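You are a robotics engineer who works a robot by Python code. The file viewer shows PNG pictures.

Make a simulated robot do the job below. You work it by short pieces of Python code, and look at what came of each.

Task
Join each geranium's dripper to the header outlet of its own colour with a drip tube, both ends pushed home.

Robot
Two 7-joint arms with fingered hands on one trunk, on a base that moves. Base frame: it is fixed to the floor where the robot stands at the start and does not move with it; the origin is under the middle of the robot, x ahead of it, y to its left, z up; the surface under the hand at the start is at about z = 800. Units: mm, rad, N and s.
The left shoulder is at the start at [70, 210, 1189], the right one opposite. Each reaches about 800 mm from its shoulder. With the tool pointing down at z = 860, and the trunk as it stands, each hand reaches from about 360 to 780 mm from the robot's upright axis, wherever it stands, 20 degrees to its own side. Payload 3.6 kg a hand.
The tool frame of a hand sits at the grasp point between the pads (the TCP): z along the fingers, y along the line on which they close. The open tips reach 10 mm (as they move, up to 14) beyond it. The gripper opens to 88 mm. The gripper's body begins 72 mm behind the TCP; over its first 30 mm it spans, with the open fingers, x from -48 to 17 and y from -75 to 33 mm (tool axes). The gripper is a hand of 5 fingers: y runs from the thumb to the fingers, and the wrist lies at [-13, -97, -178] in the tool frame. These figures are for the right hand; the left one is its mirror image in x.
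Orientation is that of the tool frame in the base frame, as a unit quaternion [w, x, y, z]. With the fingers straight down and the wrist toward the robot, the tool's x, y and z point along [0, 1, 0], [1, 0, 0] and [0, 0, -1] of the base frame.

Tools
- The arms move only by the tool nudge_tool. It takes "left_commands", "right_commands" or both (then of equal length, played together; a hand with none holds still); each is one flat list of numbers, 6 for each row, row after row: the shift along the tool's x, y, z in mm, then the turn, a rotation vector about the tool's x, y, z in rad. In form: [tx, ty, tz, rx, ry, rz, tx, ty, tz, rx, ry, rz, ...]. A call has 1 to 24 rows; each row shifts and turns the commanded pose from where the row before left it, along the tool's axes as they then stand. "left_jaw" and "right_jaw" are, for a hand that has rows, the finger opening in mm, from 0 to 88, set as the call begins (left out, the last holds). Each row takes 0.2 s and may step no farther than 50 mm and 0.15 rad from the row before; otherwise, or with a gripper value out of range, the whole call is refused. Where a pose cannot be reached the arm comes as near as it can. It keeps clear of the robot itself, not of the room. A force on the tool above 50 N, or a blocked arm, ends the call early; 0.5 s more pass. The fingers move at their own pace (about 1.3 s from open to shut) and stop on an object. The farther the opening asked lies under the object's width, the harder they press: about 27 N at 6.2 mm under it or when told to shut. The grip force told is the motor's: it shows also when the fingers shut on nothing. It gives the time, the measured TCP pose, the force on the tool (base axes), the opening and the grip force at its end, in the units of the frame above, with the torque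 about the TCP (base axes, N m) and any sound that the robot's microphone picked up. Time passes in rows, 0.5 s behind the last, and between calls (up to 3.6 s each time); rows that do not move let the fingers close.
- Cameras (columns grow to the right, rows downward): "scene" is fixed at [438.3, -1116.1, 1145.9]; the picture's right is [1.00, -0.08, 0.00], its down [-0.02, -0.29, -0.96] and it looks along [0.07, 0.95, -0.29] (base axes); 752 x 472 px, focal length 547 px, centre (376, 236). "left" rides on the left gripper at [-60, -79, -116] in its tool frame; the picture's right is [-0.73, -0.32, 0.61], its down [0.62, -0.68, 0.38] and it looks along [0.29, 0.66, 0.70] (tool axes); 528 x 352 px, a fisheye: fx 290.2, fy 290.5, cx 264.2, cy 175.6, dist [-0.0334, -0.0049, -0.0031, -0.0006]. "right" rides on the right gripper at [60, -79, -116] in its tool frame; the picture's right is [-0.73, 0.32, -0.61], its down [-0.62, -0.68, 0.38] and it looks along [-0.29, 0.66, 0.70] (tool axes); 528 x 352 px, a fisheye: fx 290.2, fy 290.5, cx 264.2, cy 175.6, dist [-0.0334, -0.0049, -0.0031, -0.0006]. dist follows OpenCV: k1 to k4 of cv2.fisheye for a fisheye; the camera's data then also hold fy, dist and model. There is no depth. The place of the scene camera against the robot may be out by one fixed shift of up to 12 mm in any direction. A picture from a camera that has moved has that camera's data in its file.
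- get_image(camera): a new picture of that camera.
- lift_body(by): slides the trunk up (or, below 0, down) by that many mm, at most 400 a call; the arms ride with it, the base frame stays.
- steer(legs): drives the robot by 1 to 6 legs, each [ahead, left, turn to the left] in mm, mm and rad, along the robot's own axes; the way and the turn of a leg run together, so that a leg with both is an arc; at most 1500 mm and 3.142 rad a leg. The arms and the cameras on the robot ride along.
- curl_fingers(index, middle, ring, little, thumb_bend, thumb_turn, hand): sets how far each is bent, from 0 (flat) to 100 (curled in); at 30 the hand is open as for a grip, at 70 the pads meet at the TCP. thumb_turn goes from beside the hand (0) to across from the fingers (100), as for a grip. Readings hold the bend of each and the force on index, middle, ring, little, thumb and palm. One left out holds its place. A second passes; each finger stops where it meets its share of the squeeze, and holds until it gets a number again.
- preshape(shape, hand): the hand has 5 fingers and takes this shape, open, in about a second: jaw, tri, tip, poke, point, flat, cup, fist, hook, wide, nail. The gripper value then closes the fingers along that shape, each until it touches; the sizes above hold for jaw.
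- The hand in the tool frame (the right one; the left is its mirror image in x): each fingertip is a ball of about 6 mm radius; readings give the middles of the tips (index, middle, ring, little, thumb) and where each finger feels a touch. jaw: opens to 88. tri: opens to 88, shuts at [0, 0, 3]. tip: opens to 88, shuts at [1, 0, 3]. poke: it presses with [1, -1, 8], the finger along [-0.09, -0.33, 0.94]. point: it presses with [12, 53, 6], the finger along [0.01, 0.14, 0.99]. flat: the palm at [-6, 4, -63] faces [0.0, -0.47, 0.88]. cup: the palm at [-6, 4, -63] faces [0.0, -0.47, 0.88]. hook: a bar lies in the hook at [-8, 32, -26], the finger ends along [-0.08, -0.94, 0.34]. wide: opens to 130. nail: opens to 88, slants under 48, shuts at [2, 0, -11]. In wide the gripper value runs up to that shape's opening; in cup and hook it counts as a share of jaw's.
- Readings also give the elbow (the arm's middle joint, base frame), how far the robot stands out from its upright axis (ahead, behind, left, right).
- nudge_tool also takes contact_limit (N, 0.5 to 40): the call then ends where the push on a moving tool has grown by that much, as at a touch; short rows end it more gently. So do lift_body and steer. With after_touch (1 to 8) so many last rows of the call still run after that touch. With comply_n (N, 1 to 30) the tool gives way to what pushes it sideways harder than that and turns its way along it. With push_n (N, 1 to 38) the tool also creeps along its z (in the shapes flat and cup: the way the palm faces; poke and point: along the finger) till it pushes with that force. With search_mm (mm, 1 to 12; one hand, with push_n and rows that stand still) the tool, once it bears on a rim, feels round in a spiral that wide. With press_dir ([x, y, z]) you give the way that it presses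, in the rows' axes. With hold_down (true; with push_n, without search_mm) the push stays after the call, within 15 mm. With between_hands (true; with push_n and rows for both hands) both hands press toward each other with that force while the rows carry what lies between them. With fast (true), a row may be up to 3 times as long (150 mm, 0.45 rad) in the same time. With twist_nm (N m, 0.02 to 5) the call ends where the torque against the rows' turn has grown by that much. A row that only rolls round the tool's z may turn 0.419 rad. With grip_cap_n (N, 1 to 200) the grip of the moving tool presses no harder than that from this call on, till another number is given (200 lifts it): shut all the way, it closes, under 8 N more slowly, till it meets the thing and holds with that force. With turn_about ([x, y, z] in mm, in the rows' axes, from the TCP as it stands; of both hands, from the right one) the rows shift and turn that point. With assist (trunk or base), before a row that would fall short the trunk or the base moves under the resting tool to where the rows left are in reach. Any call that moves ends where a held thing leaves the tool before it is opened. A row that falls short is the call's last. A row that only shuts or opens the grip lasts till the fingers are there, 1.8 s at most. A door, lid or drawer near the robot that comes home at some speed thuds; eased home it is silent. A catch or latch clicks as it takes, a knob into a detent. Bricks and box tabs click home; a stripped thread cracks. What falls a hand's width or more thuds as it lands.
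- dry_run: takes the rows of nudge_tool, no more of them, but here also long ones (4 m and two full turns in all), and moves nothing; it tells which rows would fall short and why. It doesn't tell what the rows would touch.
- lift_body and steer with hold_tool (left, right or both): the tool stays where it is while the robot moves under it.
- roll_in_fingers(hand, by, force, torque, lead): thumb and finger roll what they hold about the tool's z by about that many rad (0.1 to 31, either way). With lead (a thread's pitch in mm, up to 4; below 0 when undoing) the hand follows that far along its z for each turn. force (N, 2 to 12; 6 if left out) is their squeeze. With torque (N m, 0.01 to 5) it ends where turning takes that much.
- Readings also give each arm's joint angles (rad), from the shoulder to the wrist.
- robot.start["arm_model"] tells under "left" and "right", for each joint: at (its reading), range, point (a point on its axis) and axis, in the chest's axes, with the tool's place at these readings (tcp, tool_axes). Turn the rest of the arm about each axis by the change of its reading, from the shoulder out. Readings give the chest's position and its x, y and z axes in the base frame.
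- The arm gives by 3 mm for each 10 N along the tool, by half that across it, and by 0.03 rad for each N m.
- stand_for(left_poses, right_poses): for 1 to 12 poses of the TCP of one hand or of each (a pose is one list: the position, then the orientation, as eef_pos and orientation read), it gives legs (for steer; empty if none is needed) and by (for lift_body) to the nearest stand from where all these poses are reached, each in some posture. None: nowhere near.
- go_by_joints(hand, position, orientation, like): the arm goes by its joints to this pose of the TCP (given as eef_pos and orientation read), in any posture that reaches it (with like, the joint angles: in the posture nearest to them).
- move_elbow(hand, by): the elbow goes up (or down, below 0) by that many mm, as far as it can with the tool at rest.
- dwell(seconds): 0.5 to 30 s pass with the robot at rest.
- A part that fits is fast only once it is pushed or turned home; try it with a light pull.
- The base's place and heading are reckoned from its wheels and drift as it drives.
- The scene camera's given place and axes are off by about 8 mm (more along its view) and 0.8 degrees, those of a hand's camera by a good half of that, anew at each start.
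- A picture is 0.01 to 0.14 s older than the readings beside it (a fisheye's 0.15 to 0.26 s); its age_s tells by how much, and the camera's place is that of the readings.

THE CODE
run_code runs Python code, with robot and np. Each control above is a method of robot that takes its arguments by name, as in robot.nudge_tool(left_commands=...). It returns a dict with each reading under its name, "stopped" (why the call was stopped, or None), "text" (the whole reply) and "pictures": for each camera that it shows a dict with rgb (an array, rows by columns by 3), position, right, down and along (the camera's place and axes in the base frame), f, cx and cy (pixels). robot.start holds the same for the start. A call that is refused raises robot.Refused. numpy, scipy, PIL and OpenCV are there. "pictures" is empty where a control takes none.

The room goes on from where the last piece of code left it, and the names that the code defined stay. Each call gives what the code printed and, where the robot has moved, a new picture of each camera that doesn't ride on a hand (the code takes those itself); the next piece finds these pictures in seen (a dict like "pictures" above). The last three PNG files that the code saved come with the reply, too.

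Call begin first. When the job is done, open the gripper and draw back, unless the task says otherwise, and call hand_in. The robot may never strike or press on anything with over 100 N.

Request:
begin()

```text
The code runs in /workdir/runs/start0.
time: 0.0
left_eef_pos: [566.8, 28.0, 1097.8]
left_orientation: [-0.001, 0.707, 0.707, 0.001]
left_contact_force: [0.2, 0.2, -0.1]
left_moment: [0.02, -0.05, -0.02]
left_opening: 87.6
left_finger_force: 0.1
left_shape: jaw
left_bend: [30.0, 30.0, 30.0, 30.0, 30.0, 97.0]
left_finger forces: [0.1, 0.0, 0.0, 0.0, 0.1, 0.0]
left_fingertips: [[-4.8, 49.2, 2.1], [8.4, 50.6, 2.8], [22.1, 50.3, 0.1], [36.0, 48.3, -16.2], [0.1, -50.7, 0.7]]
left_joint angles: [1.822, 0.422, -1.616, 1.688, 1.185, -1.414, 1.304]
left_elbow: [352.9, 309.2, 1262.6]
right_eef_pos: [436.4, -397.0, 1026.9]
right_orientation: [-0.001, 0.708, 0.706, 0.001]
right_contact_force: [-0.4, -1.3, 1.1]
right_moment: [-0.01, 0.01, 0.01]
right_opening: 87.4
right_finger_force: 0.1
right_shape: jaw
right_bend: [30.0, 30.0, 30.0, 30.0, 30.0, 97.0]
right_finger forces: [0.0, 0.0, 0.0, 0.0, 0.1, 0.0]
right_fingertips: [[4.8, 49.0, 2.0], [-8.9, 49.5, 3.2], [-22.6, 50.4, 0.1], [-35.8, 47.9, -16.1], [0.3, -50.5, 1.0]]
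right_joint angles: [-0.047, 2.285, -0.386, 2.164, 1.454, -0.304, 0.812]
right_elbow: [104.8, -449.7, 1379.0]
trunk travel left (down, up): [-725.0, 215.0]
robot x, y, heading: [-0.1, -1.2, -0.002]
stands out: [632.0, 267.0, 368.0, 523.0]
chest position: [2.6, -2.3, 1189.6]
chest axes: [[1.0, 0.0, -0.0025], [0.0, 1.0, 0.0011], [0.0025, -0.0011, 1.0]]
at 0 s; pictures: scene
```

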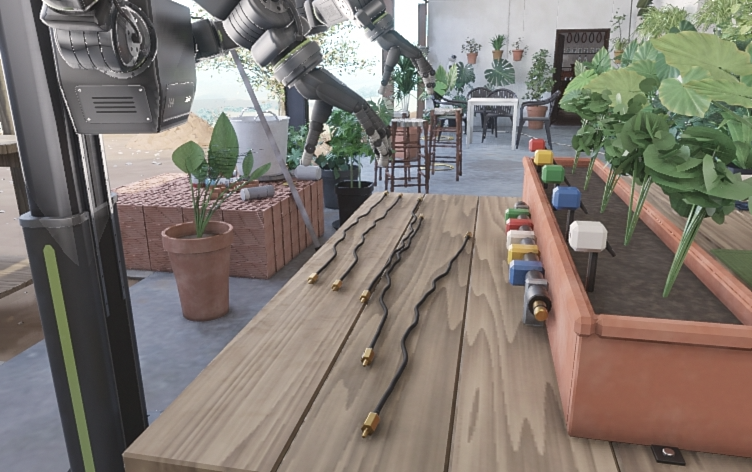

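```python
from PIL import Image
import numpy as np, json
print(robot.start.keys())
print(robot.start['arm_model'])
for c in ['left','right','scene']:
    r=robot.get_image(camera=c)
    p=r['pictures'][c]
    print(c,{k:v for k,v in p.items() if k!='rgb'})
    im=Image.fromarray(p['rgb']); im=im.resize((im.width*2,im.height*2),Image.LANCZOS); im.save(c+'.png')
```

```text
dict_keys(['stopped', 'text', 'time', 'left_eef_pos', 'left_orientation', 'left_contact_force', 'left_moment', 'left_opening', 'left_finger_force', 'left_shape', 'left_bend', 'left_finger forces', 'left_fingertips', 'left_joint angles', 'left_elbow', 'right_eef_pos', 'right_orientation', 'right_contact_force', 'right_moment', 'right_opening', 'right_finger_force', 'right_shape', 'right_bend', 'right_finger forces', 'right_fingertips', 'right_joint angles', 'right_elbow', 'trunk travel left (down, up)', 'robot x, y, heading', 'stands out', 'chest position', 'chest axes', 'pictures', 'arm_model'])
{'left': {'at': [1.82212, 0.42237, -1.61617, 1.68686, 1.18421, -1.41284, 1.30428], 'range': [[-1.15192, 2.96706], [-0.40143, 2.56563], [-2.56563, 2.56563], [0.03491, 2.51327], [-2.86234, 2.86234], [-1.41372, 1.41372], [-3.00197, 3.00197]], 'point': [[67.0, 143.7, 0.2], [67.0, 211.6, 0.1], [148.2, 249.3, 21.1], [349.7, 310.9, 71.9], [404.8, 230.9, 81.8], [464.8, 42.3, 88.4], [498.0, 42.2, 44.6]], 'axis': [[0.0, -1.0, 0.0011], [-0.2511, 0.0011, 0.968], [-0.8829, -0.4101, -0.2286], [0.2328, 0.0403, -0.9717], [-0.3026, 0.9525, -0.033], [-0.7683, -0.2643, -0.583], [-0.6046, 0.0006, 0.7965]], 'slides': [False, False, False, False, False, False, False], 'tcp': [562.3, 29.5, -89.1], 'tool_axes': [[-0.0005, 1.0, -0.0011], [1.0, 0.0005, 0.0035], [0.0035, -0.0011, -1.0]]}, 'right': {'at': [-0.0466, 2.28516, -0.38589, 2.16334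, 1.45334, -0.30404, 0.81193], 'range': [[-1.15192, 2.96706], [-0.40143, 2.56563], [-2.56563, 2.56563], [0.03491, 2.51327], [-2.86234, 2.86234], [-1.41372, 1.41372], [-3.00197, 3.00197]], 'point': [[67.0, -141.1, 0.5], [67.0, -209.0, 0.5], [69.6, -278.5, 60.9], [102.4, -447.7, 192.1], [187.0, -449.8, 143.4], [333.8, -406.9, 17.6], [367.1, -406.9, -26.2]], 'axis': [[0.0, -1.0, 0.0011], [-0.999, 0.0001, 0.0441], [0.0289, -0.7548, 0.6553], [0.407, 0.6076, 0.682], [0.7412, 0.2167, -0.6353], [0.5779, -0.6876, 0.4397], [0.605, -0.0007, -0.7962]], 'slides': [False, False, False, False, False, False, False], 'tcp': [431.4, -394.4, -159.8], 'tool_axes': [[-0.0002, 1.0, -0.001], [1.0, 0.0002, 0.004], [0.004, -0.001, -1.0]]}}
left {'position': array([ 489.6,  -33.2, 1213.2]), 'right': array([-0.3238, -0.7249, -0.608 ]), 'down': array([-0.6823,  0.6241, -0.3806]), 'along': array([ 0.6554,  0.2916, -0.6967]), 'f': 290.2, 'cx': 264.2, 'cy': 175.6, 'fy': 290.5, 'dist': array([-0.0334, -0.0049, -0.0031, -0.0006]), 'model': 'fisheye', 'age_s': 0.234}
right {'position': array([ 359. , -336.1, 1141.3]), 'right': array([ 0.3232, -0.7269,  0.6059]), 'down': array([-0.6806, -0.6234, -0.3849]), 'along': array([ 0.6576, -0.288 , -0.6962]), 'f': 290.2, 'cx': 264.2, 'cy': 175.6, 'fy': 290.5, 'dist': array([-0.0334, -0.0049, -0.0031, -0.0006]), 'model': 'fisheye', 'age_s': 0.197}
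scene {'position': array([  438.3, -1116.1,  1145.9]), 'right': array([ 0.997 , -0.0773,  0.    ]), 'down': array([-0.0228, -0.2934, -0.9557]), 'along': array([ 0.0739,  0.9528, -0.2943]), 'f': 547.2, 'cx': 376.0, 'cy': 236.0, 'age_s': 0.113}
at 0 s; pictures: left.png, right.png, scene.png
```

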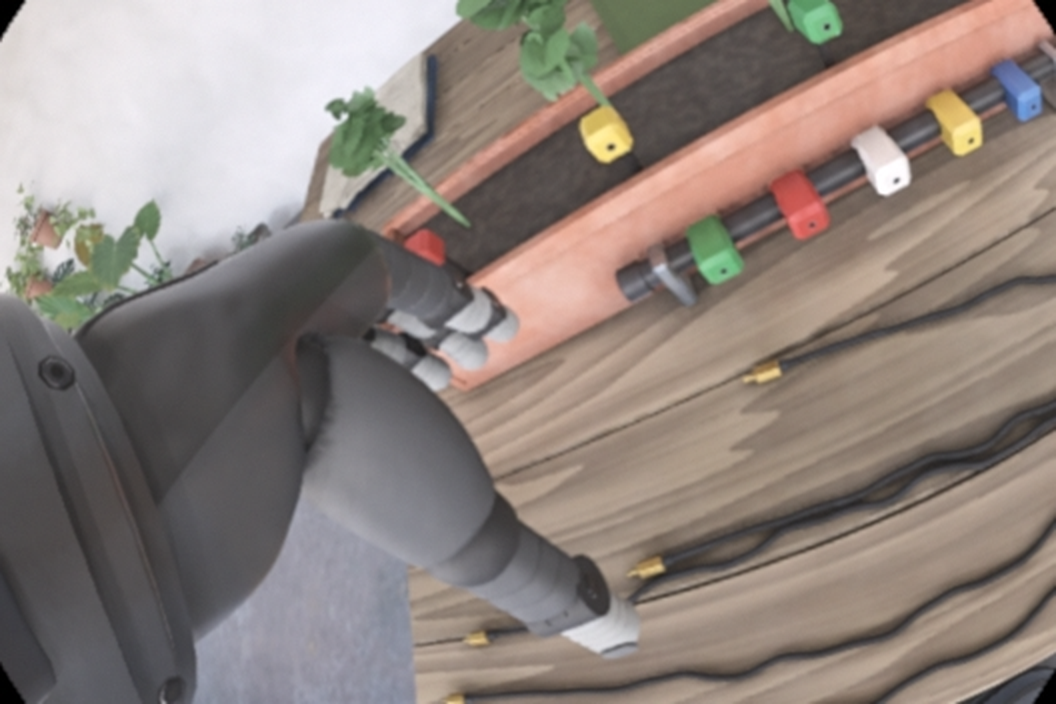

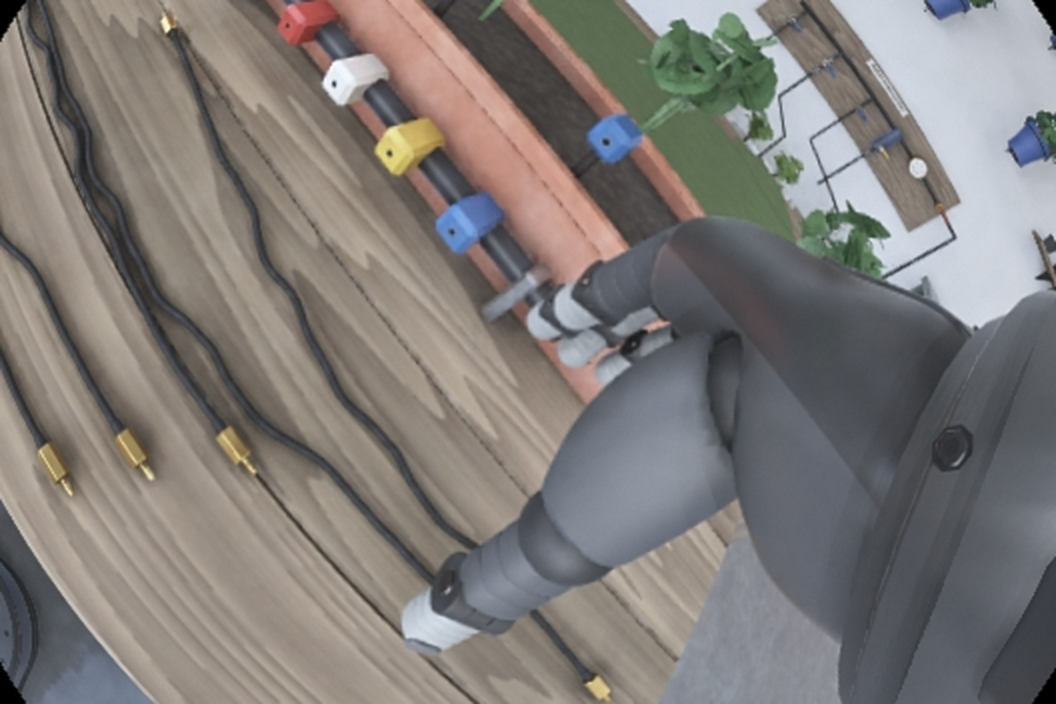

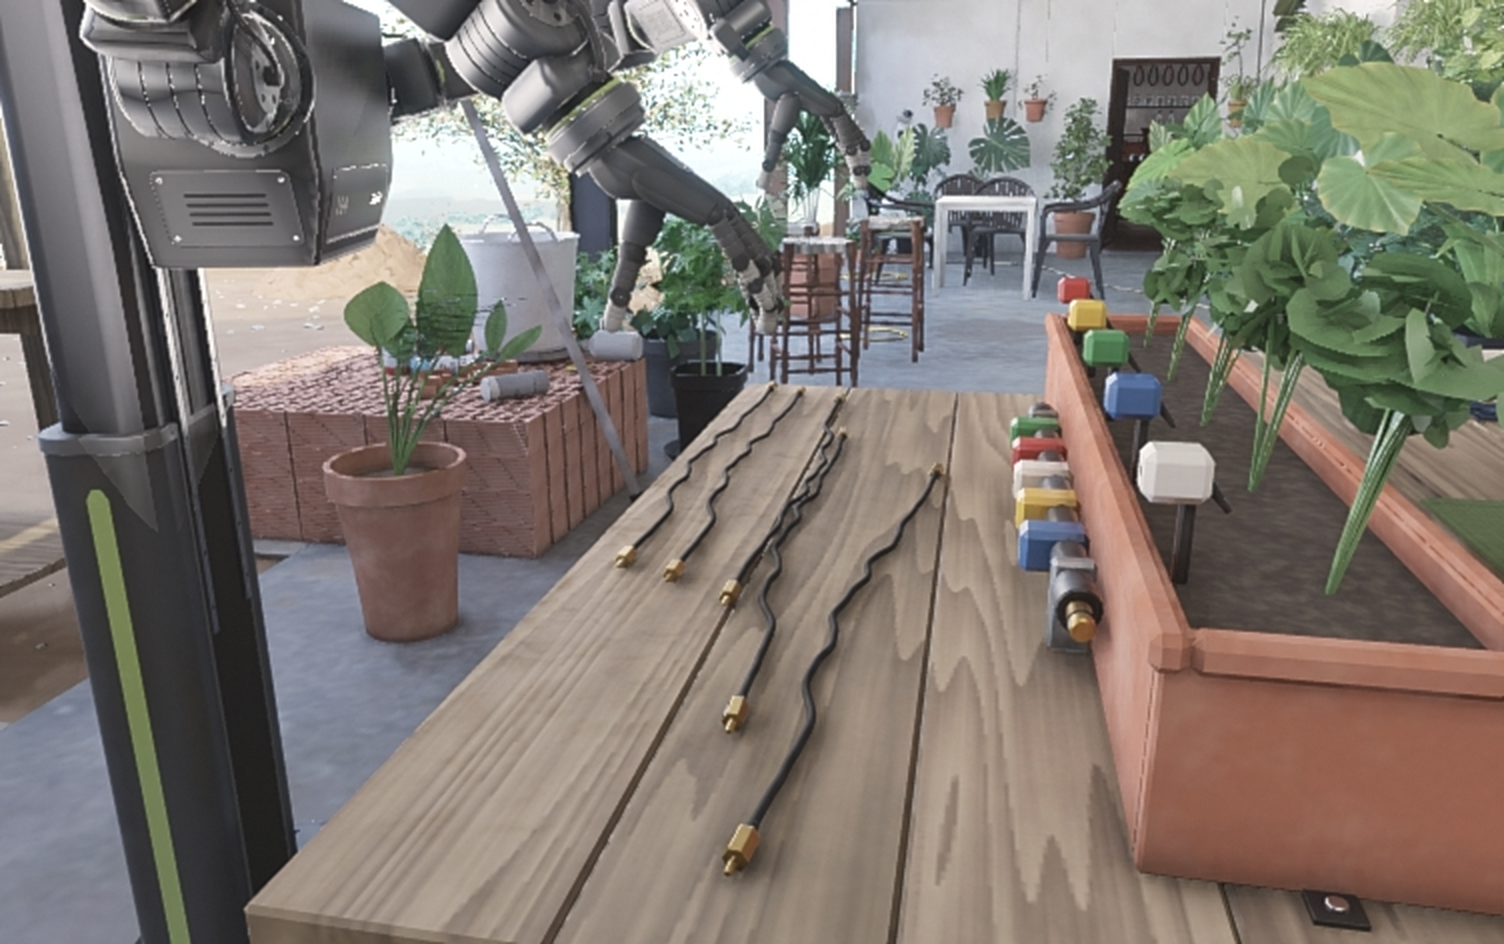

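```python
import cv2
from scipy.spatial.transform import Rotation as Rot
np.set_printoptions(precision=3,suppress=True,linewidth=160)
def q2R(q): return Rot.from_quat([q[1],q[2],q[3],q[0]]).as_matrix()
def R2q(R):
    q=Rot.from_matrix(R).as_quat(); return [q[3],q[0],q[1],q[2]]
def ray(p,u,v):
    if p.get('model')=='fisheye':
        x=(u-p['cx'])/p['f']; y=(v-p['cy'])/p['fy']
        td=np.hypot(x,y); th=td; k=p['dist']
        for _ in range(20):
            f=th*(1+k[0]*th**2+k[1]*th**4+k[2]*th**6+k[3]*th**8)-td
            df=1+3*k[0]*th**2+5*k[1]*th**4+7*k[2]*th**6+9*k[3]*th**8
            th-=f/df
        s=np.sin(th)/td if td>1e-9 else 1
        d=np.array([x*s,y*s,np.cos(th)])
    else:
        d=np.array([(u-p['cx'])/p['f'],(v-p['cy'])/p['f'],1.]); d/=np.linalg.norm(d)
    w=d[0]*np.array(p['right'])+d[1]*np.array(p['down'])+d[2]*np.array(p['along'])
    return np.array(p['position'],float),w/np.linalg.norm(w)
def proj(p,X):
    X=np.asarray(X,float); d=X-np.array(p['position'])
    x=d@np.array(p['right']); y=d@np.array(p['down']); z=d@np.array(p['along'])
    if p.get('model')=='fisheye':
        r=np.hypot(x,y); th=np.arctan2(r,z); k=p['dist']
        td=th*(1+k[0]*th**2+k[1]*th**4+k[2]*th**6+k[3]*th**8)
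        s=td/np.maximum(r,1e-9)
        return np.stack([p['cx']+p['f']*x*s,p['cy']+p['fy']*y*s],-1)
    return np.stack([p['cx']+p['f']*x/z,p['cy']+p['f']*y/z],-1)
def onz(p,u,v,z):
    o,d=ray(p,u,v); return o+d*(z-o[2])/d[2]
def tri(obs):
    A=np.zeros((3,3)); b=np.zeros(3); rs=[]
    for p,u,v in obs:
        o,d=ray(p,u,v); M=np.eye(3)-np.outer(d,d); A+=M; b+=M@o; rs.append((o,M))
    X=np.linalg.solve(A,b)
    return X,np.array([np.linalg.norm(M@(X-o)) for o,M in rs])
def pic(c): return robot.get_image(camera=c)['pictures'][c]
def save(p,name,s=2,box=None):
    im=Image.fromarray(p['rgb'])
    if box: im=im.crop(box)
    im.resize((int(im.width*s),int(im.height*s)),Image.BICUBIC).save(name)
L0=pic('left');R0=pic('right');S0=pic('scene')
h=lambda p,u,v:(p,(u+.5)/2-.5,(v+.5)/2-.5)
print('red out',tri([h(L0,811,222),h(R0,288,25)]))
print('white out',tri([h(L0,897,180),h(R0,334,84)]))
print('yellow out',tri([h(L0,969,139),h(R0,390,155)]))
print('blue out',tri([h(L0,1032,104),h(R0,452,232)]))
print('blue drip',tri([h(S0,1108,396),h(R0,607,143)]))
print('yellow drip',tri([h(S0,1071,315),h(L0,611,147)]))
print('green drip',tri([h(S0,1085,347),h(L0,826,26)]))
print('plug',tri([h(L0,765,372),h(R0,169,23),h(S0,937,470)]))
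for n,(u,v) in dict(a=(626,556),b=(674,570),c=(731,591),d=(736,712),e=(742,845),a2=(771,386),b2=(801,390),c2=(838,399),d2=(842,434),e2=(937,470),corner=(247,908),c_2=(757,385)).items():
    print(n,onz(*h(S0,u,v),806))
```

```text
red out (array([ 739.84 , -133.049,  851.234]), array([1.69, 1.69]))
white out (array([ 716.318, -209.058,  851.401]), array([0.894, 0.894]))
yellow out (array([ 698.426, -285.742,  848.631]), array([1.32, 1.32]))
blue out (array([ 675.652, -360.949,  851.521]), array([1.438, 1.438]))
blue drip (array([ 738.367, -396.294,  966.599]), array([7.287, 7.287]))
yellow drip (array([833.636, -53.425, 967.084]), array([9.604, 9.604]))
green drip (array([ 781.281, -230.136,  968.902]), array([9.284, 9.284]))
plug (array([704.339, -30.626, 803.437]), array([ 8.346,  7.337, 14.238]))
a [ 398.424 -246.629  806.   ]
b [ 438.618 -281.043  806.   ]
c [ 482.601 -327.792  806.   ]
d [ 474.676 -515.384  806.   ]
e [ 469.336 -647.783  806.   ]
a2 [582.107 398.303 806.   ]
b2 [621.516 369.621 806.   ]
c2 [664.77  311.454 806.   ]
d2 [642.017 131.472 806.   ]
e2 [719.922 -21.829 806.   ]
corner [ 238.935 -676.869  806.   ]
c_2 [562.82  406.333 806.   ]
at 0 s; pictures: none, as the robot has not moved
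```

```python
r=robot.steer(legs=[[0,0,-0.281]])
print(r['text'])
for sh in ['tri','nail','tip']:
    r=robot.preshape(shape=sh,hand='right')
    print(sh,r['right_fingertips'],r['right_bend'])
    r=robot.nudge_tool(right_commands=[0]*6,right_jaw=14)
    print(sh,r['right_opening'],r['right_fingertips'],r['right_bend'])
    save(pic('right'),sh+'.png',2)
print(r['text'])
```

```text
time: 1.5
left_eef_pos: [553.4, -131.0, 1096.7]
left_orientation: [-0.003, 0.799, 0.601, 0.0]
left_contact_force: [-0.6, -0.6, -0.6]
left_moment: [0.02, 0.0, 0.05]
left_opening: 87.6
left_finger_force: 0.0
left_shape: jaw
left_bend: [30.0, 30.0, 30.0, 30.0, 30.0, 97.0]
left_finger forces: [0.0, 0.1, 0.0, 0.1, 0.0, 0.0]
left_fingertips: [[-4.8, 49.2, 2.1], [8.4, 50.6, 2.8], [22.1, 50.3, 0.1], [36.0, 48.3, -16.2], [0.1, -50.7, 0.7]]
left_joint angles: [1.822, 0.422, -1.616, 1.684, 1.185, -1.414, 1.302]
left_elbow: [423.4, 198.6, 1260.5]
right_eef_pos: [309.7, -502.2, 1026.7]
right_orientation: [-0.001, 0.799, 0.601, 0.0]
right_contact_force: [-0.6, 0.7, -0.4]
right_moment: [0.04, 0.02, 0.0]
right_opening: 87.4
right_finger_force: 0.1
right_shape: jaw
right_bend: [30.0, 30.0, 30.0, 30.0, 30.0, 97.0]
right_finger forces: [0.0, 0.0, 0.0, 0.0, 0.0, 0.1]
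right_fingertips: [[4.8, 49.0, 2.0], [-8.9, 49.5, 3.2], [-22.6, 50.4, 0.1], [-35.8, 47.9, -16.1], [0.3, -50.5, 1.0]]
right_joint angles: [-0.049, 2.286, -0.384, 2.161, 1.461, -0.304, 0.806]
right_elbow: [-25.8, -461.9, 1380.8]
trunk travel left (down, up): [-725.0, 215.0]
robot x, y, heading: [-2.2, -0.9, -0.279]
stands out: [632.0, 267.0, 369.0, 522.0]
chest position: [2.6, -2.5, 1189.6]
chest axes: [[0.9606, -0.2781, -0.0028], [0.2781, 0.9606, 0.0005], [0.0025, -0.0012, 1.0]]
tri [[8.1, 49.0, 2.0], [-7.0, 50.2, 3.2], [-20.9, -4.6, -43.5], [-30.4, -7.2, -45.5], [0.3, -50.5, 1.0]] [31.0, 30.0, 92.0, 92.0, 30.0, 97.0]
tri 13.2 [[7.8, 12.6, 3.7], [-6.8, 12.9, 2.8], [-20.9, -6.3, -46.4], [-30.9, -7.5, -52.1], [-0.7, -14.9, 3.3]] [63.0, 64.0, 95.0, 96.0, 64.0, 100.0]
nail [[0.7, 46.4, 3.1], [-7.8, -2.8, -37.3], [-20.9, -6.3, -46.4], [-30.9, -7.5, -52.1], [0.3, -48.9, 2.4]] [32.0, 92.0, 95.0, 96.0, 33.0, 97.0]
nail 12.9 [[2.6, 11.2, -11.5], [-7.9, -3.1, -40.3], [-20.9, -6.5, -46.6], [-30.8, -6.3, -51.8], [1.6, -13.6, -11.6]] [73.0, 93.0, 95.0, 96.0, 50.0, 100.0]
tip [[0.0, 47.0, 2.0], [-7.9, -3.1, -40.3], [-20.9, -6.5, -46.6], [-30.8, -6.7, -52.4], [1.0, -48.6, 2.4]] [31.0, 93.0, 95.0, 96.0, 32.0, 97.0]
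tip 13.1 [[-0.2, 11.8, 2.6], [-6.2, -3.7, -38.6], [-20.9, -6.5, -46.6], [-30.8, -6.7, -52.4], [0.5, -14.1, 2.9]] [64.0, 93.0, 95.0, 96.0, 63.0, 100.0]
time: 10.6
left_eef_pos: [553.3, -131.6, 1097.5]
left_orientation: [-0.002, 0.799, 0.601, 0.001]
left_contact_force: [-0.2, 0.2, 0.1]
left_mean force: [-0.02, -0.13, -0.04]
left_moment: [0.0, -0.03, -0.01]
left_opening: 87.6
left_finger_force: 0.1
left_shape: jaw
left_bend: [30.0, 30.0, 30.0, 30.0, 30.0, 97.0]
left_finger forces: [0.1, 0.0, 0.0, 0.0, 0.1, 0.0]
left_fingertips: [[-4.8, 49.2, 2.1], [8.4, 50.6, 2.8], [22.1, 50.3, 0.1], [36.0, 48.3, -16.2], [0.1, -50.7, 0.7]]
left_joint angles: [1.822, 0.421, -1.616, 1.684, 1.185, -1.414, 1.302]
left_elbow: [423.4, 198.6, 1260.5]
right_eef_pos: [308.8, -501.7, 1028.2]
right_orientation: [-0.001, 0.799, 0.601, 0.0]
right_contact_force: [0.1, -0.2, 0.4]
right_mean force: [-0.07, 0.15, -0.11]
right_moment: [0.02, 0.0, 0.01]
right_opening: 13.1
right_finger_force: 0.0
right_shape: tip
right_bend: [64.0, 93.0, 95.0, 96.0, 63.0, 100.0]
right_finger forces: [0.1, 0.1, 0.0, 0.0, 0.0, 0.0]
right_fingertips: [[-0.2, 11.8, 2.6], [-6.2, -3.7, -38.6], [-20.9, -6.5, -46.6], [-30.8, -6.7, -52.4], [0.5, -14.1, 2.9]]
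right_joint angles: [-0.044, 2.288, -0.386, 2.168, 1.461, -0.305, 0.808]
right_elbow: [-21.9, -457.6, 1379.8]
right joints allow a turn about the tool's z of: [0.0, 0.0]
trunk travel left (down, up): [-725.0, 215.0]
robot x, y, heading: [-2.2, -0.9, -0.279]
stands out: [632.0, 267.0, 368.0, 522.0]
chest position: [2.6, -2.3, 1189.2]
chest axes: [[0.9607, -0.2776, -0.0025], [0.2776, 0.9607, 0.0011], [0.0021, -0.0017, 1.0]]
at 11 s; pictures: scene, tri.png, nail.png, tip.png
```

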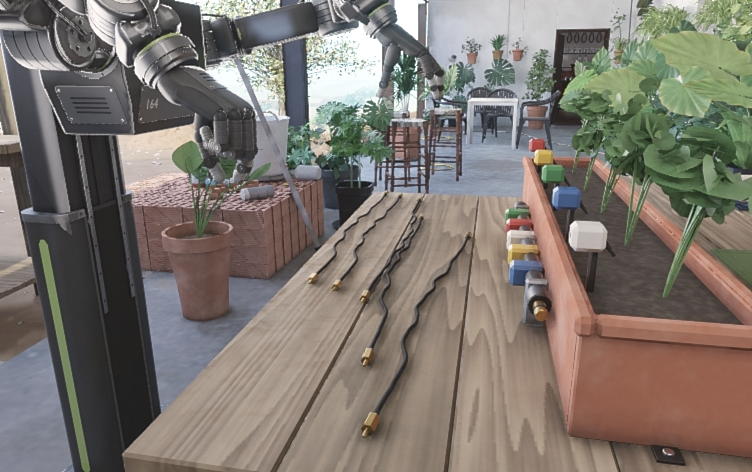

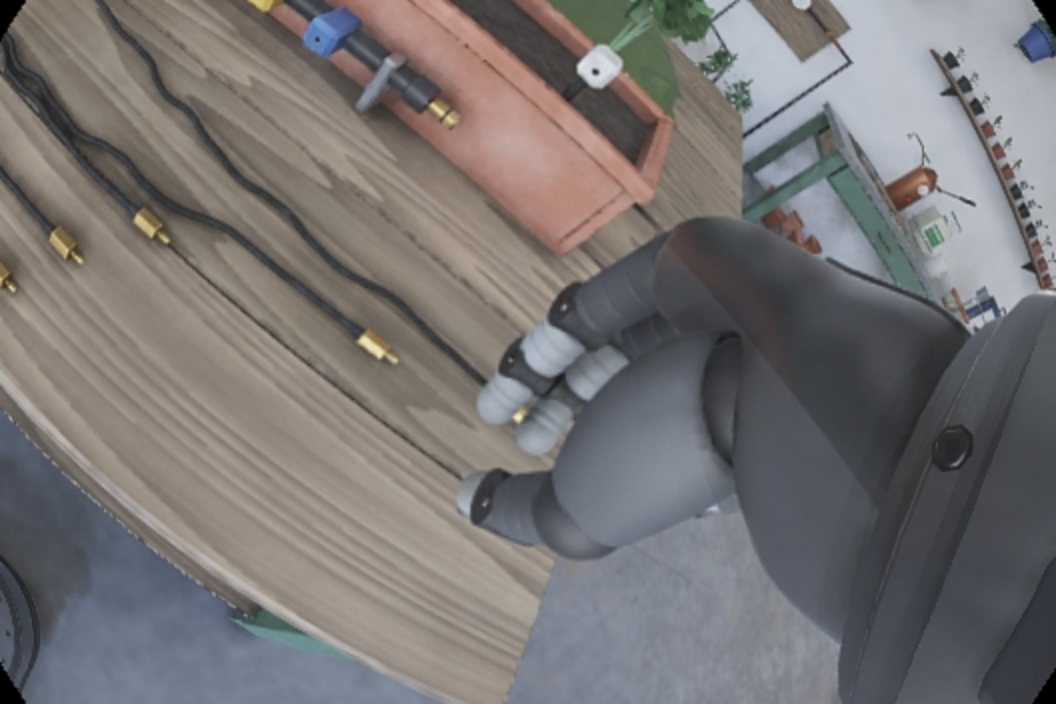

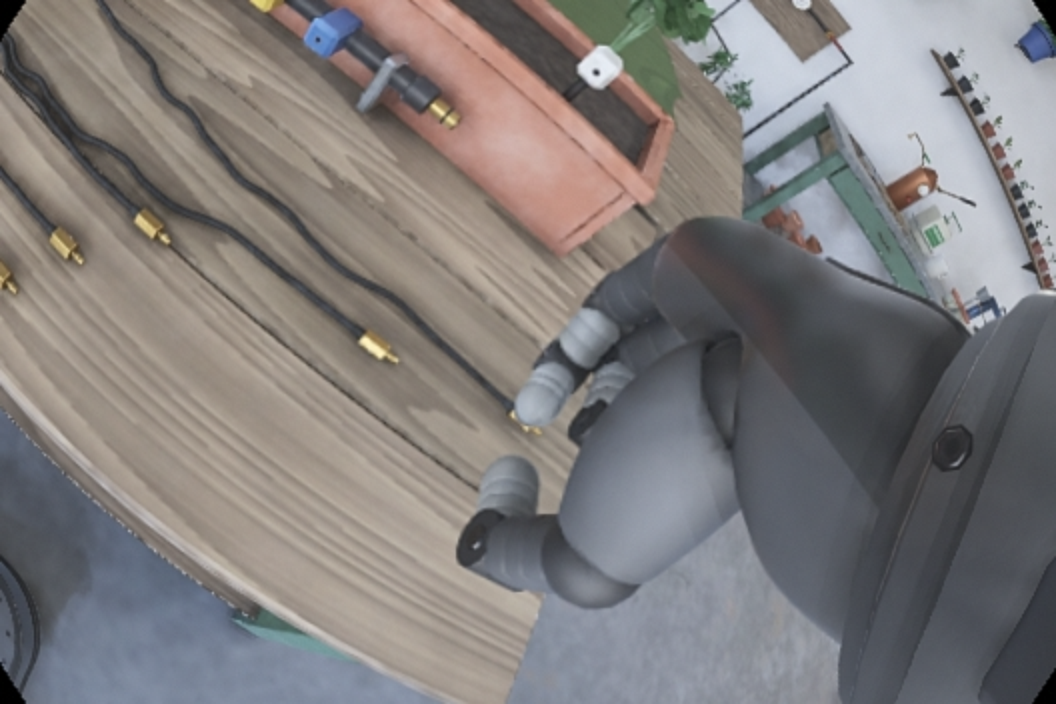

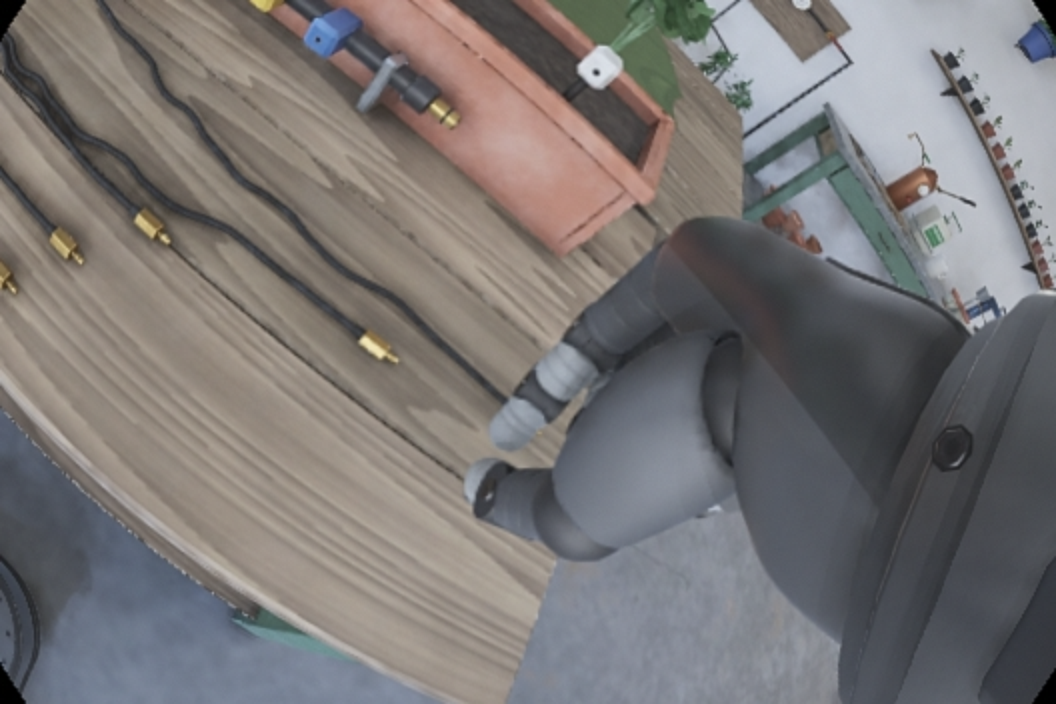

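```python
import time
print(robot.get_image(camera='left').keys())
TH=-0.279
T=Rot.from_euler('z',TH).as_matrix()   # table(u,v,z)->base
def W(p): return T@np.asarray(p,float)
def U(p): return T.T@np.asarray(p,float)
ST={}
def upd(r):
    ST.update({k:v for k,v in r.items() if k not in('pictures',)}); return r
upd(r)
def pose(hand): return U(ST[hand+'_eef_pos']), T.T@q2R(ST[hand+'_orientation'])
Rdef=np.array([[0,1,0],[1,0,0],[0,0,-1.]]).T
def Rz(a): return Rot.from_euler('z',a,degrees=True).as_matrix()
def Ry(a): return Rot.from_euler('y',a,degrees=True).as_matrix()
def Rx(a): return Rot.from_euler('x',a,degrees=True).as_matrix()
def Rg(hand,az,tilt):
    # az: heading (deg, table frame) in which the barb points; barb toward little-finger side
    if hand=='right': return Rz(az+90)@Rdef@Ry(-tilt)
    return Rz(az-90)@Rdef@Ry(tilt)
def rows_between(p0,R0,p1,R1,step=30,astep=0.12,nmin=1):
    rv=Rot.from_matrix(R0.T@R1).as_rotvec()
    n=int(max(nmin,np.ceil(np.linalg.norm(p1-p0)/step),np.ceil(np.linalg.norm(rv)/astep)))
    rows=[]
    for i in range(n):
        Ri=R0@Rot.from_rotvec(rv*i/n).as_matrix()
        rows.append(list(Ri.T@(p1-p0)/n)+list(rv/n))
    return rows
def flat(rows): return [float(x) for r_ in rows for x in r_]
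def brief(hand):
    p,R=pose(hand)
    print(hand,'t',ST['time'],'p',p.round(1),'F',U(ST[hand+'_contact_force']).round(1),'open',ST[hand+'_opening'],'grip',ST[hand+'_finger_force'],'q',np.round(ST[hand+'_joint angles'],2),'stop',ST['stopped'])
def nudge(hand,rows,jaw=None,**kw):
    a={hand+'_commands':flat(rows)}
    if jaw is not None: a[hand+'_jaw']=jaw
    return upd(robot.nudge_tool(**a,**kw))
def move(hand,p1,R1=None,step=30,astep=0.12,jaw=None,quiet=False,**kw):
    p0,R0_=pose(hand); p1=np.asarray(p1,float)
    if R1 is None: R1=R0_
    rows=rows_between(p0,R0_,p1,R1,step,astep)
    for i in range(0,len(rows),24):
        r=nudge(hand,rows[i:i+24],jaw,**kw)
        if r['stopped']: break
    p,R=pose(hand)
    e=np.linalg.norm(p-p1); ea=np.degrees(Rot.from_matrix(R.T@R1).magnitude())
    if not quiet or r['stopped'] or e>4 or ea>2:
        brief(hand); print('   err %.1f mm %.1f deg'%(e,ea))
    return r
def dry(hand,wps):
    p0,R0_=pose(hand); rows=[]
    for p1,R1 in wps:
        p1=np.asarray(p1,float)
        rows.append(list(R0_.T@(p1-p0))+list(Rot.from_matrix(R0_.T@R1).as_rotvec())); p0,R0_=p1,R1
    return robot.dry_run(**{hand+'_commands':flat(rows)})['text']
print(pose('left'),pose('right'))
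print(Rg('right',0,25),Rg('left',0,25))
for hand,s in (('right',-1),('left',1)):
    for tgt in ([738,s*158,851],[738,-s*79,851],[805,s*355,968],[805,s*178,968],[805,0,968]):
        print(hand,tgt,dry(hand,[([550,s*250,950],Rg(hand,s*90,25)),([600,s*200,950],Rg(hand,0,25)),(tgt,Rg(hand,0,25))]))
```

```text
dict_keys(['stopped', 'text', 'taken', 'pictures'])
(array([ 568.147,   25.865, 1097.5  ]), array([[ 0.002,  1.   , -0.002],
       [ 1.   , -0.002,  0.004],
       [ 0.004, -0.002, -1.   ]])) (array([ 435.025, -397.258, 1028.2  ]), array([[ 0.002,  1.   , -0.002],
       [ 1.   , -0.002,  0.001],
       [ 0.001, -0.002, -1.   ]]))
[[-0.906  0.     0.423]
 [ 0.     1.    -0.   ]
 [-0.423  0.    -0.906]] [[ 0.906  0.     0.423]
 [ 0.    -1.     0.   ]
 [ 0.423  0.    -0.906]]
right [738, -158, 851] right hand would fall short: row 3 (row 3: the arm is stretched; short by 30.0 mm and 0.0 rad; no clear posture reaches the last pose from here; it does with the base 100.0 mm ahead and 0.0 to the left; with assist the robot looks for a place from which the rows are in reach)
right fingertips at the last pose, as now bent (base frame): [[670.0, -343.0, 847.0], [655.0, -355.0, 888.0], [664.0, -360.0, 901.0], [670.0, -363.0, 910.0], [663.0, -368.0, 848.0]]
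right [738, 79, 851] right hand would fall short: row 3 (row 3: the arm is stretched; short by 79.0 mm and 0.0 rad; no clear posture reaches the last pose from here; it does with the base 71.0 mm ahead and 71.0 to the left and the trunk moved by -150.0; with assist the robot looks for a place from which the rows are in reach)
right fingertips at the last pose, as now bent (base frame): [[736.0, -116.0, 847.0], [721.0, -127.0, 888.0], [729.0, -132.0, 901.0], [735.0, -135.0, 910.0], [728.0, -140.0, 848.0]]
right [805, -355, 968] right hand would fall short: row 3 (row 3: the arm is stretched; short by 121.0 mm and 0.0 rad; no clear posture reaches the last pose from here; it does with the base 200.0 mm ahead and 0.0 to the left; with assist the robot looks for a place from which the rows are in reach)
right fingertips at the last pose, as now bent (base frame): [[680.0, -551.0, 964.0], [665.0, -563.0, 1005.0], [674.0, -568.0, 1018.0], [680.0, -571.0, 1027.0], [673.0, -576.0, 965.0]]
right [805, -178, 968] right hand would fall short: row 3 (row 3: the arm is stretched; short by 77.0 mm and 0.0 rad; no clear posture reaches the last pose from here; it does with the base 200.0 mm ahead and 0.0 to the left; with assist the robot looks for a place from which the rows are in reach)
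right fingertips at the last pose, as now bent (base frame): [[729.0, -381.0, 964.0], [714.0, -392.0, 1005.0], [723.0, -398.0, 1018.0], [729.0, -401.0, 1027.0], [722.0, -406.0, 965.0]]
right [805, 0, 968] right hand would fall short: row 3 (row 3: the arm is stretched; short by 102.0 mm and 0.0 rad; no clear posture reaches the last pose from here; it does with the base 200.0 mm ahead and 0.0 to the left; with assist the robot looks for a place from which the rows are in reach)
right fingertips at the last pose, as now bent (base frame): [[778.0, -210.0, 964.0], [763.0, -221.0, 1005.0], [772.0, -227.0, 1018.0], [778.0, -230.0, 1027.0], [771.0, -235.0, 965.0]]
left [738, 158, 851] left hand would fall short: row 3 (row 3: the arm is stretched; short by 29.0 mm and 0.0 rad; no clear posture reaches the last pose from here; it does with the base 100.0 mm ahead and 0.0 to the left; with assist the robot looks for a place from which the rows are in reach)
left fingertips at the last pose, as now bent (base frame): [[735.0, -97.0, 847.0], [747.0, -101.0, 852.0], [758.0, -104.0, 861.0], [764.0, -104.0, 881.0], [766.0, -3.0, 850.0]]
left [738, -79, 851] left hand would fall short: row 3 (row 3: the arm is stretched; short by 77.0 mm and 0.0 rad; no clear posture reaches the last pose from here; it does with the base 100.0 mm ahead and 0.0 to the left and the trunk moved by -150.0; with assist the robot looks for a place from which the rows are in reach)
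left fingertips at the last pose, as now bent (base frame): [[670.0, -325.0, 848.0], [682.0, -329.0, 853.0], [693.0, -332.0, 862.0], [698.0, -332.0, 882.0], [701.0, -231.0, 851.0]]
left [805, 355, 968] left hand would fall short: row 3 (row 3: the arm is stretched; short by 120.0 mm and 0.0 rad; no clear posture reaches the last pose from here; it does with the base 200.0 mm ahead and 0.0 to the left; with assist the robot looks for a place from which the rows are in reach)
left fingertips at the last pose, as now bent (base frame): [[854.0, 74.0, 964.0], [866.0, 70.0, 969.0], [877.0, 67.0, 977.0], [882.0, 67.0, 997.0], [885.0, 169.0, 966.0]]
left [805, 178, 968] left hand would fall short: row 3 (row 3: the arm is stretched; short by 77.0 mm and 0.0 rad; no clear posture reaches the last pose from here; it does with the base 200.0 mm ahead and 0.0 to the left; with assist the robot looks for a place from which the rows are in reach)
left fingertips at the last pose, as now bent (base frame): [[805.0, -96.0, 964.0], [817.0, -100.0, 969.0], [828.0, -103.0, 978.0], [834.0, -103.0, 998.0], [836.0, -2.0, 967.0]]
left [805, 0, 968] left hand would fall short: row 3 (row 3: the arm is stretched; short by 101.0 mm and 0.0 rad; no clear posture reaches the last pose from here; it does with the base 200.0 mm ahead and 0.0 to the left; with assist the robot looks for a place from which the rows are in reach)
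left fingertips at the last pose, as now bent (base frame): [[756.0, -267.0, 965.0], [768.0, -271.0, 970.0], [779.0, -274.0, 978.0], [785.0, -274.0, 998.0], [787.0, -173.0, 967.0]]
at 11 s; pictures: scene
```

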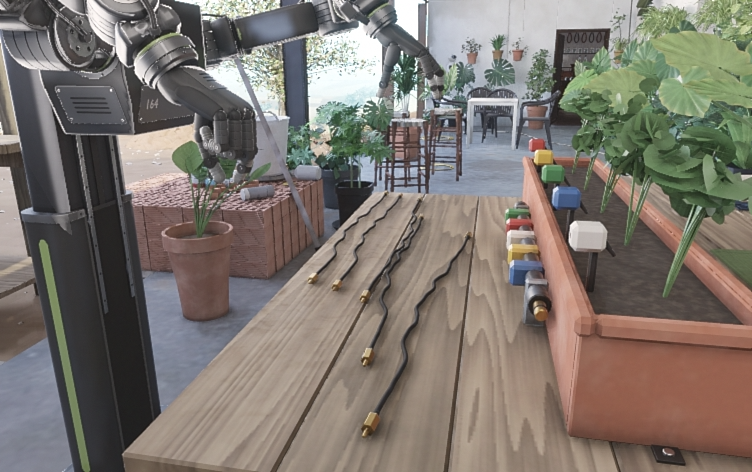

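```python
upd(robot.preshape(shape='tip',hand='left'))
move('right',[330,-420,960],Rg('right',0,0),jaw=40)
save(pic('right'),'a.png',2)
```

```text
right t 14.9 p [ 328.  -418.7  958.3] F [-0.5 -1.1 -0.8] open 39.0 grip 0.1 q [ 0.65  1.76 -0.96  1.84  2.33 -1.25 -1.69] stop None
   err 3.0 mm 0.1 deg
at 15 s; pictures: scene, a.png
```

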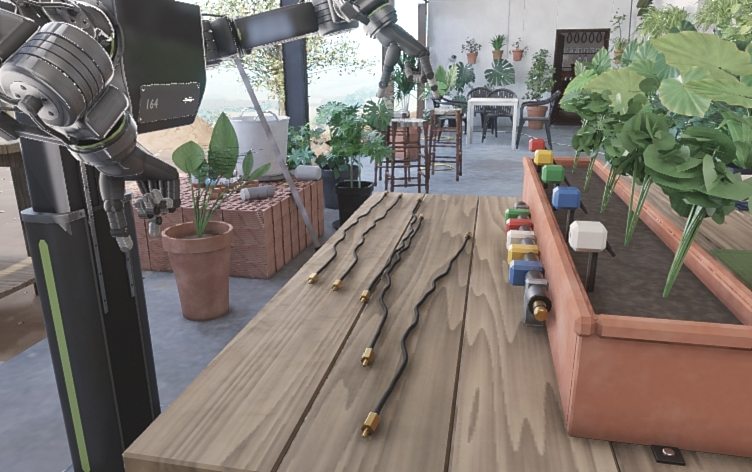

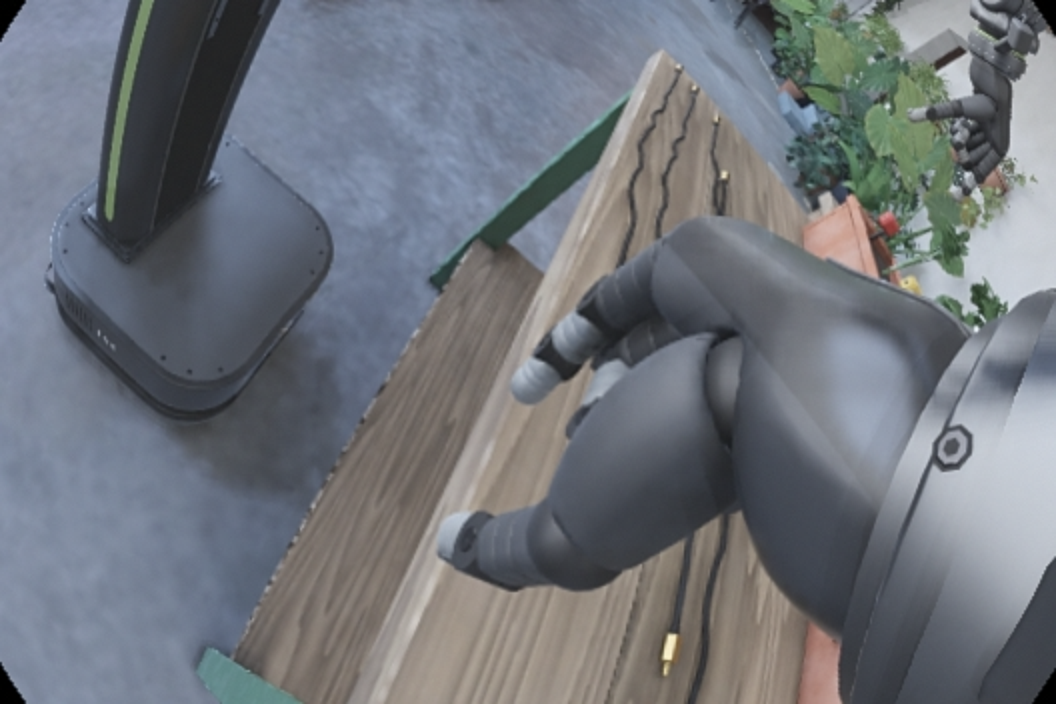

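```python
p=pic('right')
for z in (0,30,100,150,200,250):
    print(z,'base top front',U(onz(*h(p,240,365),z)).round(),U(onz(*h(p,320,285),z)).round(),'side',U(onz(*h(p,130,355),z)).round(),U(onz(*h(p,280,180),z)).round(),'bottom',U(onz(*h(p,240,395),z)).round(),'shelf',U(onz(*h(p,300,530),z)).round(),'foot',U(onz(*h(p,430,280),z)).round())
print('edge',U(onz(*h(p,661,51),800)),U(onz(*h(p,385,700),800)))
```

```text
0 base top front [174. -16.   0.] [195. 259.   0.] side [ -11. -157.    0.] [-58. 415.   0.] bottom [212. -66.   0.] shelf [ 453. -213.    0.] foot [394. 487.   0.]
30 base top front [177. -30.  30.] [197. 238.  30.] side [  -3. -166.   30.] [-48. 390.  30.] bottom [213. -78.  30.] shelf [ 448. -221.   30.] foot [390. 459.  30.]
100 base top front [183. -61. 100.] [202. 189. 100.] side [  15. -188.  100.] [-27. 330. 100.] bottom [ 217. -106.  100.] shelf [ 436. -240.  100.] foot [382. 395. 100.]
150 base top front [188. -84. 150.] [206. 153. 150.] side [  28. -204.  150.] [-12. 288. 150.] bottom [ 220. -127.  150.] shelf [ 427. -253.  150.] foot [376. 349. 150.]
200 base top front [ 192. -106.  200.] [209. 118. 200.] side [  41. -220.  200.] [  3. 245. 200.] bottom [ 222. -147.  200.] shelf [ 419. -266.  200.] foot [370. 303. 200.]
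250 base top front [ 197. -128.  250.] [213.  83. 250.] side [  55. -236.  250.] [ 19. 202. 250.] bottom [ 225. -167.  250.] shelf [ 410. -279.  250.] foot [365. 257. 250.]
edge [367.858 511.645 800.   ] [ 393.747 -479.362  800.   ]
at 15 s; pictures: none, as the robot has not moved
```

```python
from scipy.optimize import least_squares
AM=robot.start['arm_model']
def fk(hand,q):
    m=AM[hand]; R=np.eye(3); t=np.zeros(3); pts=[]
    for i in range(7):
        a=np.array(m['axis'][i]); a/=np.linalg.norm(a); c=np.array(m['point'][i])
        pts.append(R@c+t)
        Ri=Rot.from_rotvec(a*(q[i]-m['at'][i])).as_matrix()
        t=R@(c-Ri@c)+t; R=R@Ri
    return R@np.array(m['tcp'])+t, R@np.array(m['tool_axes']).T, np.array(pts)
def ik(hand,p,R,q0,marg=0.08):
    rg=np.array(AM[hand]['range']); lo=rg[:,0]+marg; hi=rg[:,1]-marg
    q0=np.clip(q0,lo+1e-3,hi-1e-3)
    def f(q):
        pp,RR,_=fk(hand,q); return np.r_[pp-p,200*Rot.from_matrix(RR.T@R).as_rotvec(),1.0*(q-q0)]
    s=least_squares(f,q0,bounds=(lo,hi),max_nfev=60)
    return s.x,np.linalg.norm(s.fun[:6])
print(fk('right',ST['right_joint angles'])[0]+U(ST['chest position']),pose('right')[0])
move('right',[400,-380,1020],Rg('right',0,20))
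r=upd(robot.steer(legs=[[130,0,0]],contact_limit=10)); print(r['stopped'],r['robot x, y, heading'],U(r['chest position']))
save(pic('right'),'a.png',2);save(pic('left'),'b.png',2)
```

```text
[ 328.208 -417.758  960.977] [ 327.981 -418.665  958.3  ]
right t 16.1 p [ 400.7 -380.8 1020.4] F [-0.3  0.6 -0.2] open 39.0 grip 0.1 q [ 0.76  1.74 -0.84  1.95  2.29 -1.05 -1.66] stop None
   err 1.1 mm 0.2 deg
None [125.0, -39.2, -0.28] [ 131.236   -2.037 1189.2  ]
at 19 s; pictures: scene, a.png, b.png
```

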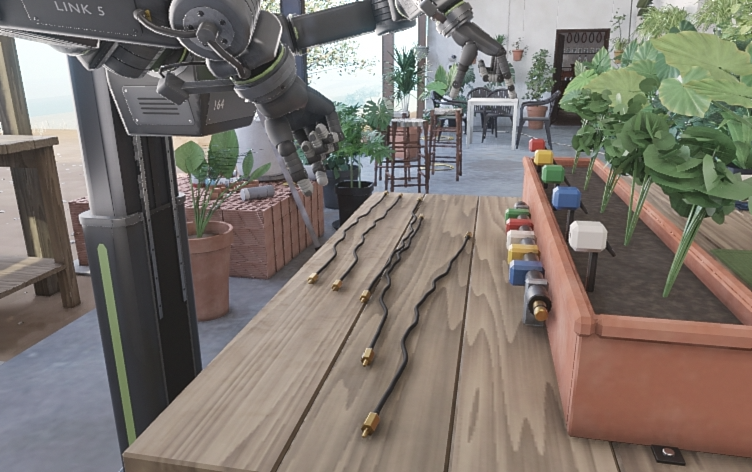

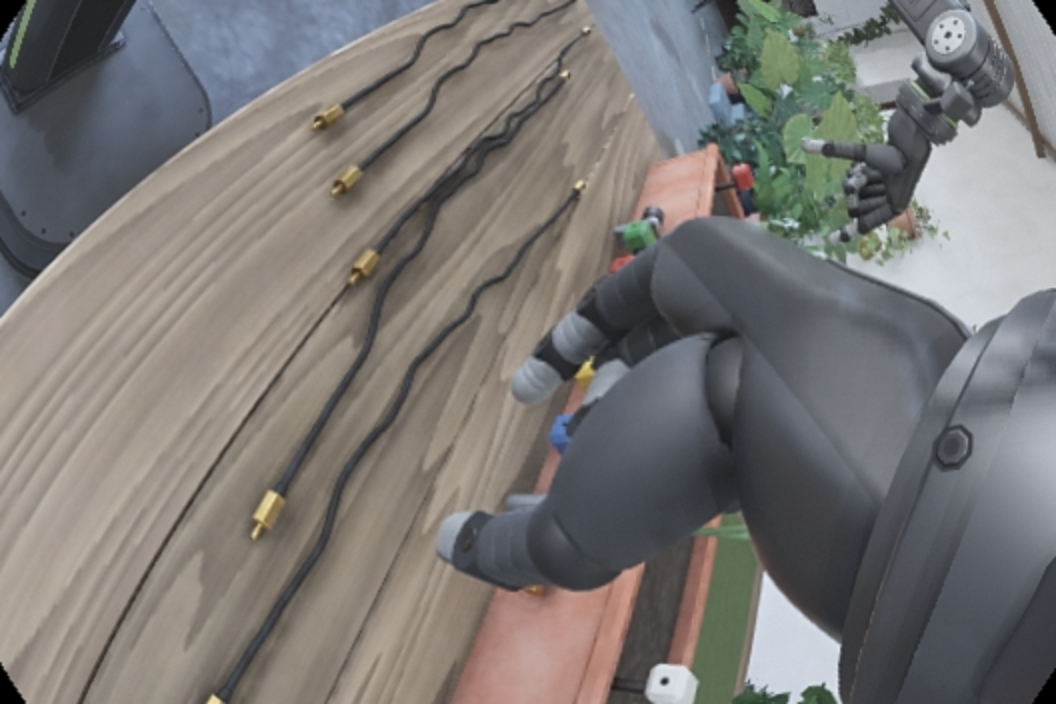

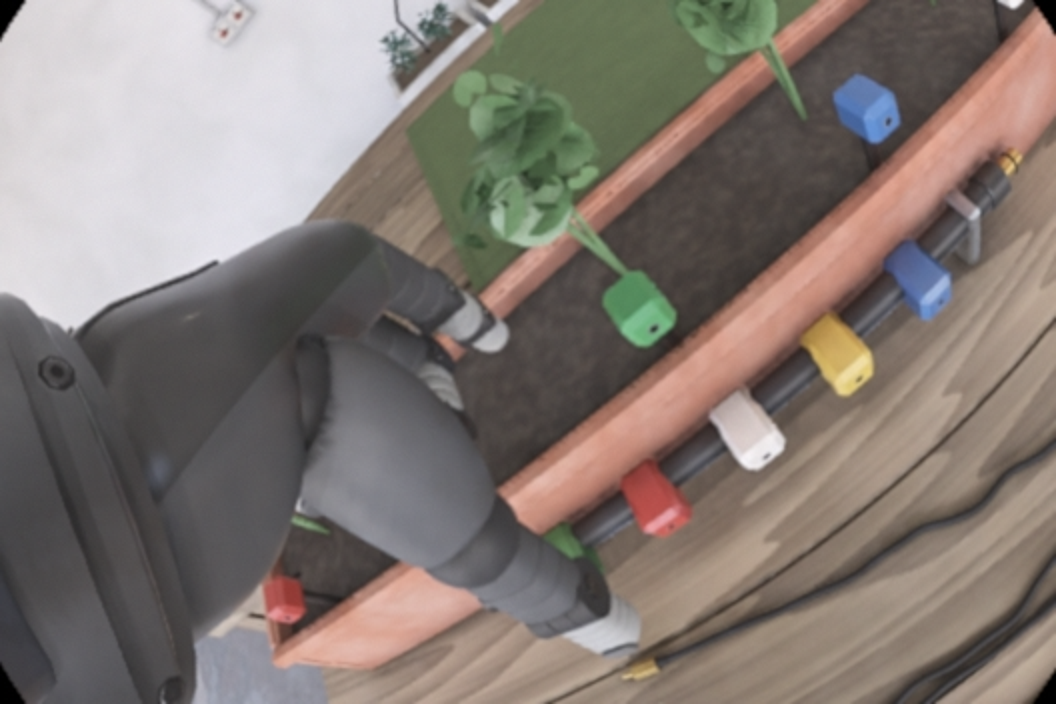

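```python
VIEWS=[]
def look(hand,tag=None):
    p=pic(hand); p['hand']=hand; p['tcp']=pose(hand); p['tag']=tag; VIEWS.append(p); return p
def sheet(ps,name,cols=2,s=1.5):
    w,h_=int(528*s),int(352*s); n=len(ps); im=Image.new('RGB',(w*cols,h_*((n+cols-1)//cols)))
    for i,p in enumerate(ps): im.paste(Image.fromarray(p['rgb']).resize((w,h_),Image.BICUBIC),(w*(i%cols),h_*(i//cols)))
    im.save(name)
look('left')
for pos,R in [([680,200,1020],Rdef),([680,330,980],Ry(-20)@Rdef),([670,220,900],Ry(-25)@Rdef),([660,100,900],Rz(-20)@Ry(-25)@Rdef),([680,180,900],Rg('left',0,25)),([660,380,980],Rz(25)@Ry(-20)@Rdef)]:
    r=move('left',pos,R,jaw=40)
    if r['stopped']: break
    upd(robot.dwell(seconds=0.5)); look('left')
sheet(VIEWS[1:],'a.png')
```

```text
left t 22.0 p [ 678.3  202.2 1020.5] F [ 0.3 -0.3  0.2] open 40.3 grip 0.0 q [ 1.87  0.94 -1.91  1.96  1.1  -1.1   1.18] stop None
   err 2.8 mm 0.3 deg
left t 24.1 p [679.1 331.4 978.3] F [-0.  -0.3 -1.2] open 40.3 grip 0.1 q [ 1.66  1.37 -1.93  2.05  0.48 -0.7   1.28] stop None
   err 2.4 mm 0.4 deg
left t 26.0 p [670.4 217.2 899.1] F [-1.2 -0.6  0.7] open 40.6 grip 0.0 q [ 1.4   1.04 -1.96  2.1  -0.02 -1.03  1.78] stop None
   err 2.9 mm 0.4 deg
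left t 27.8 p [660.8  99.8 903.8] F [ 0.4 -0.9 -0.1] open 40.6 grip 0.0 q [ 1.41  0.84 -1.96  2.08 -0.03 -0.89  1.68] stop None
   err 3.9 mm 0.5 deg
left t 30.9 p [679.  181.1 898. ] F [-0.3 -0.6 -0.2] open 40.6 grip 0.0 q [ 1.97  0.74 -2.58  1.71 -0.1   0.26  1.04] stop None
   err 2.5 mm 0.6 deg
left t 36.8 p [663.5 339.3 962.3] F [-0.3  1.1  0.7] open 40.6 grip 0.1 q [ 0.19  0.29  0.26  2.12 -2.86  1.33  3.02] stop None
   err 44.6 mm 24.2 deg
at 37 s; pictures: scene, a.png
```

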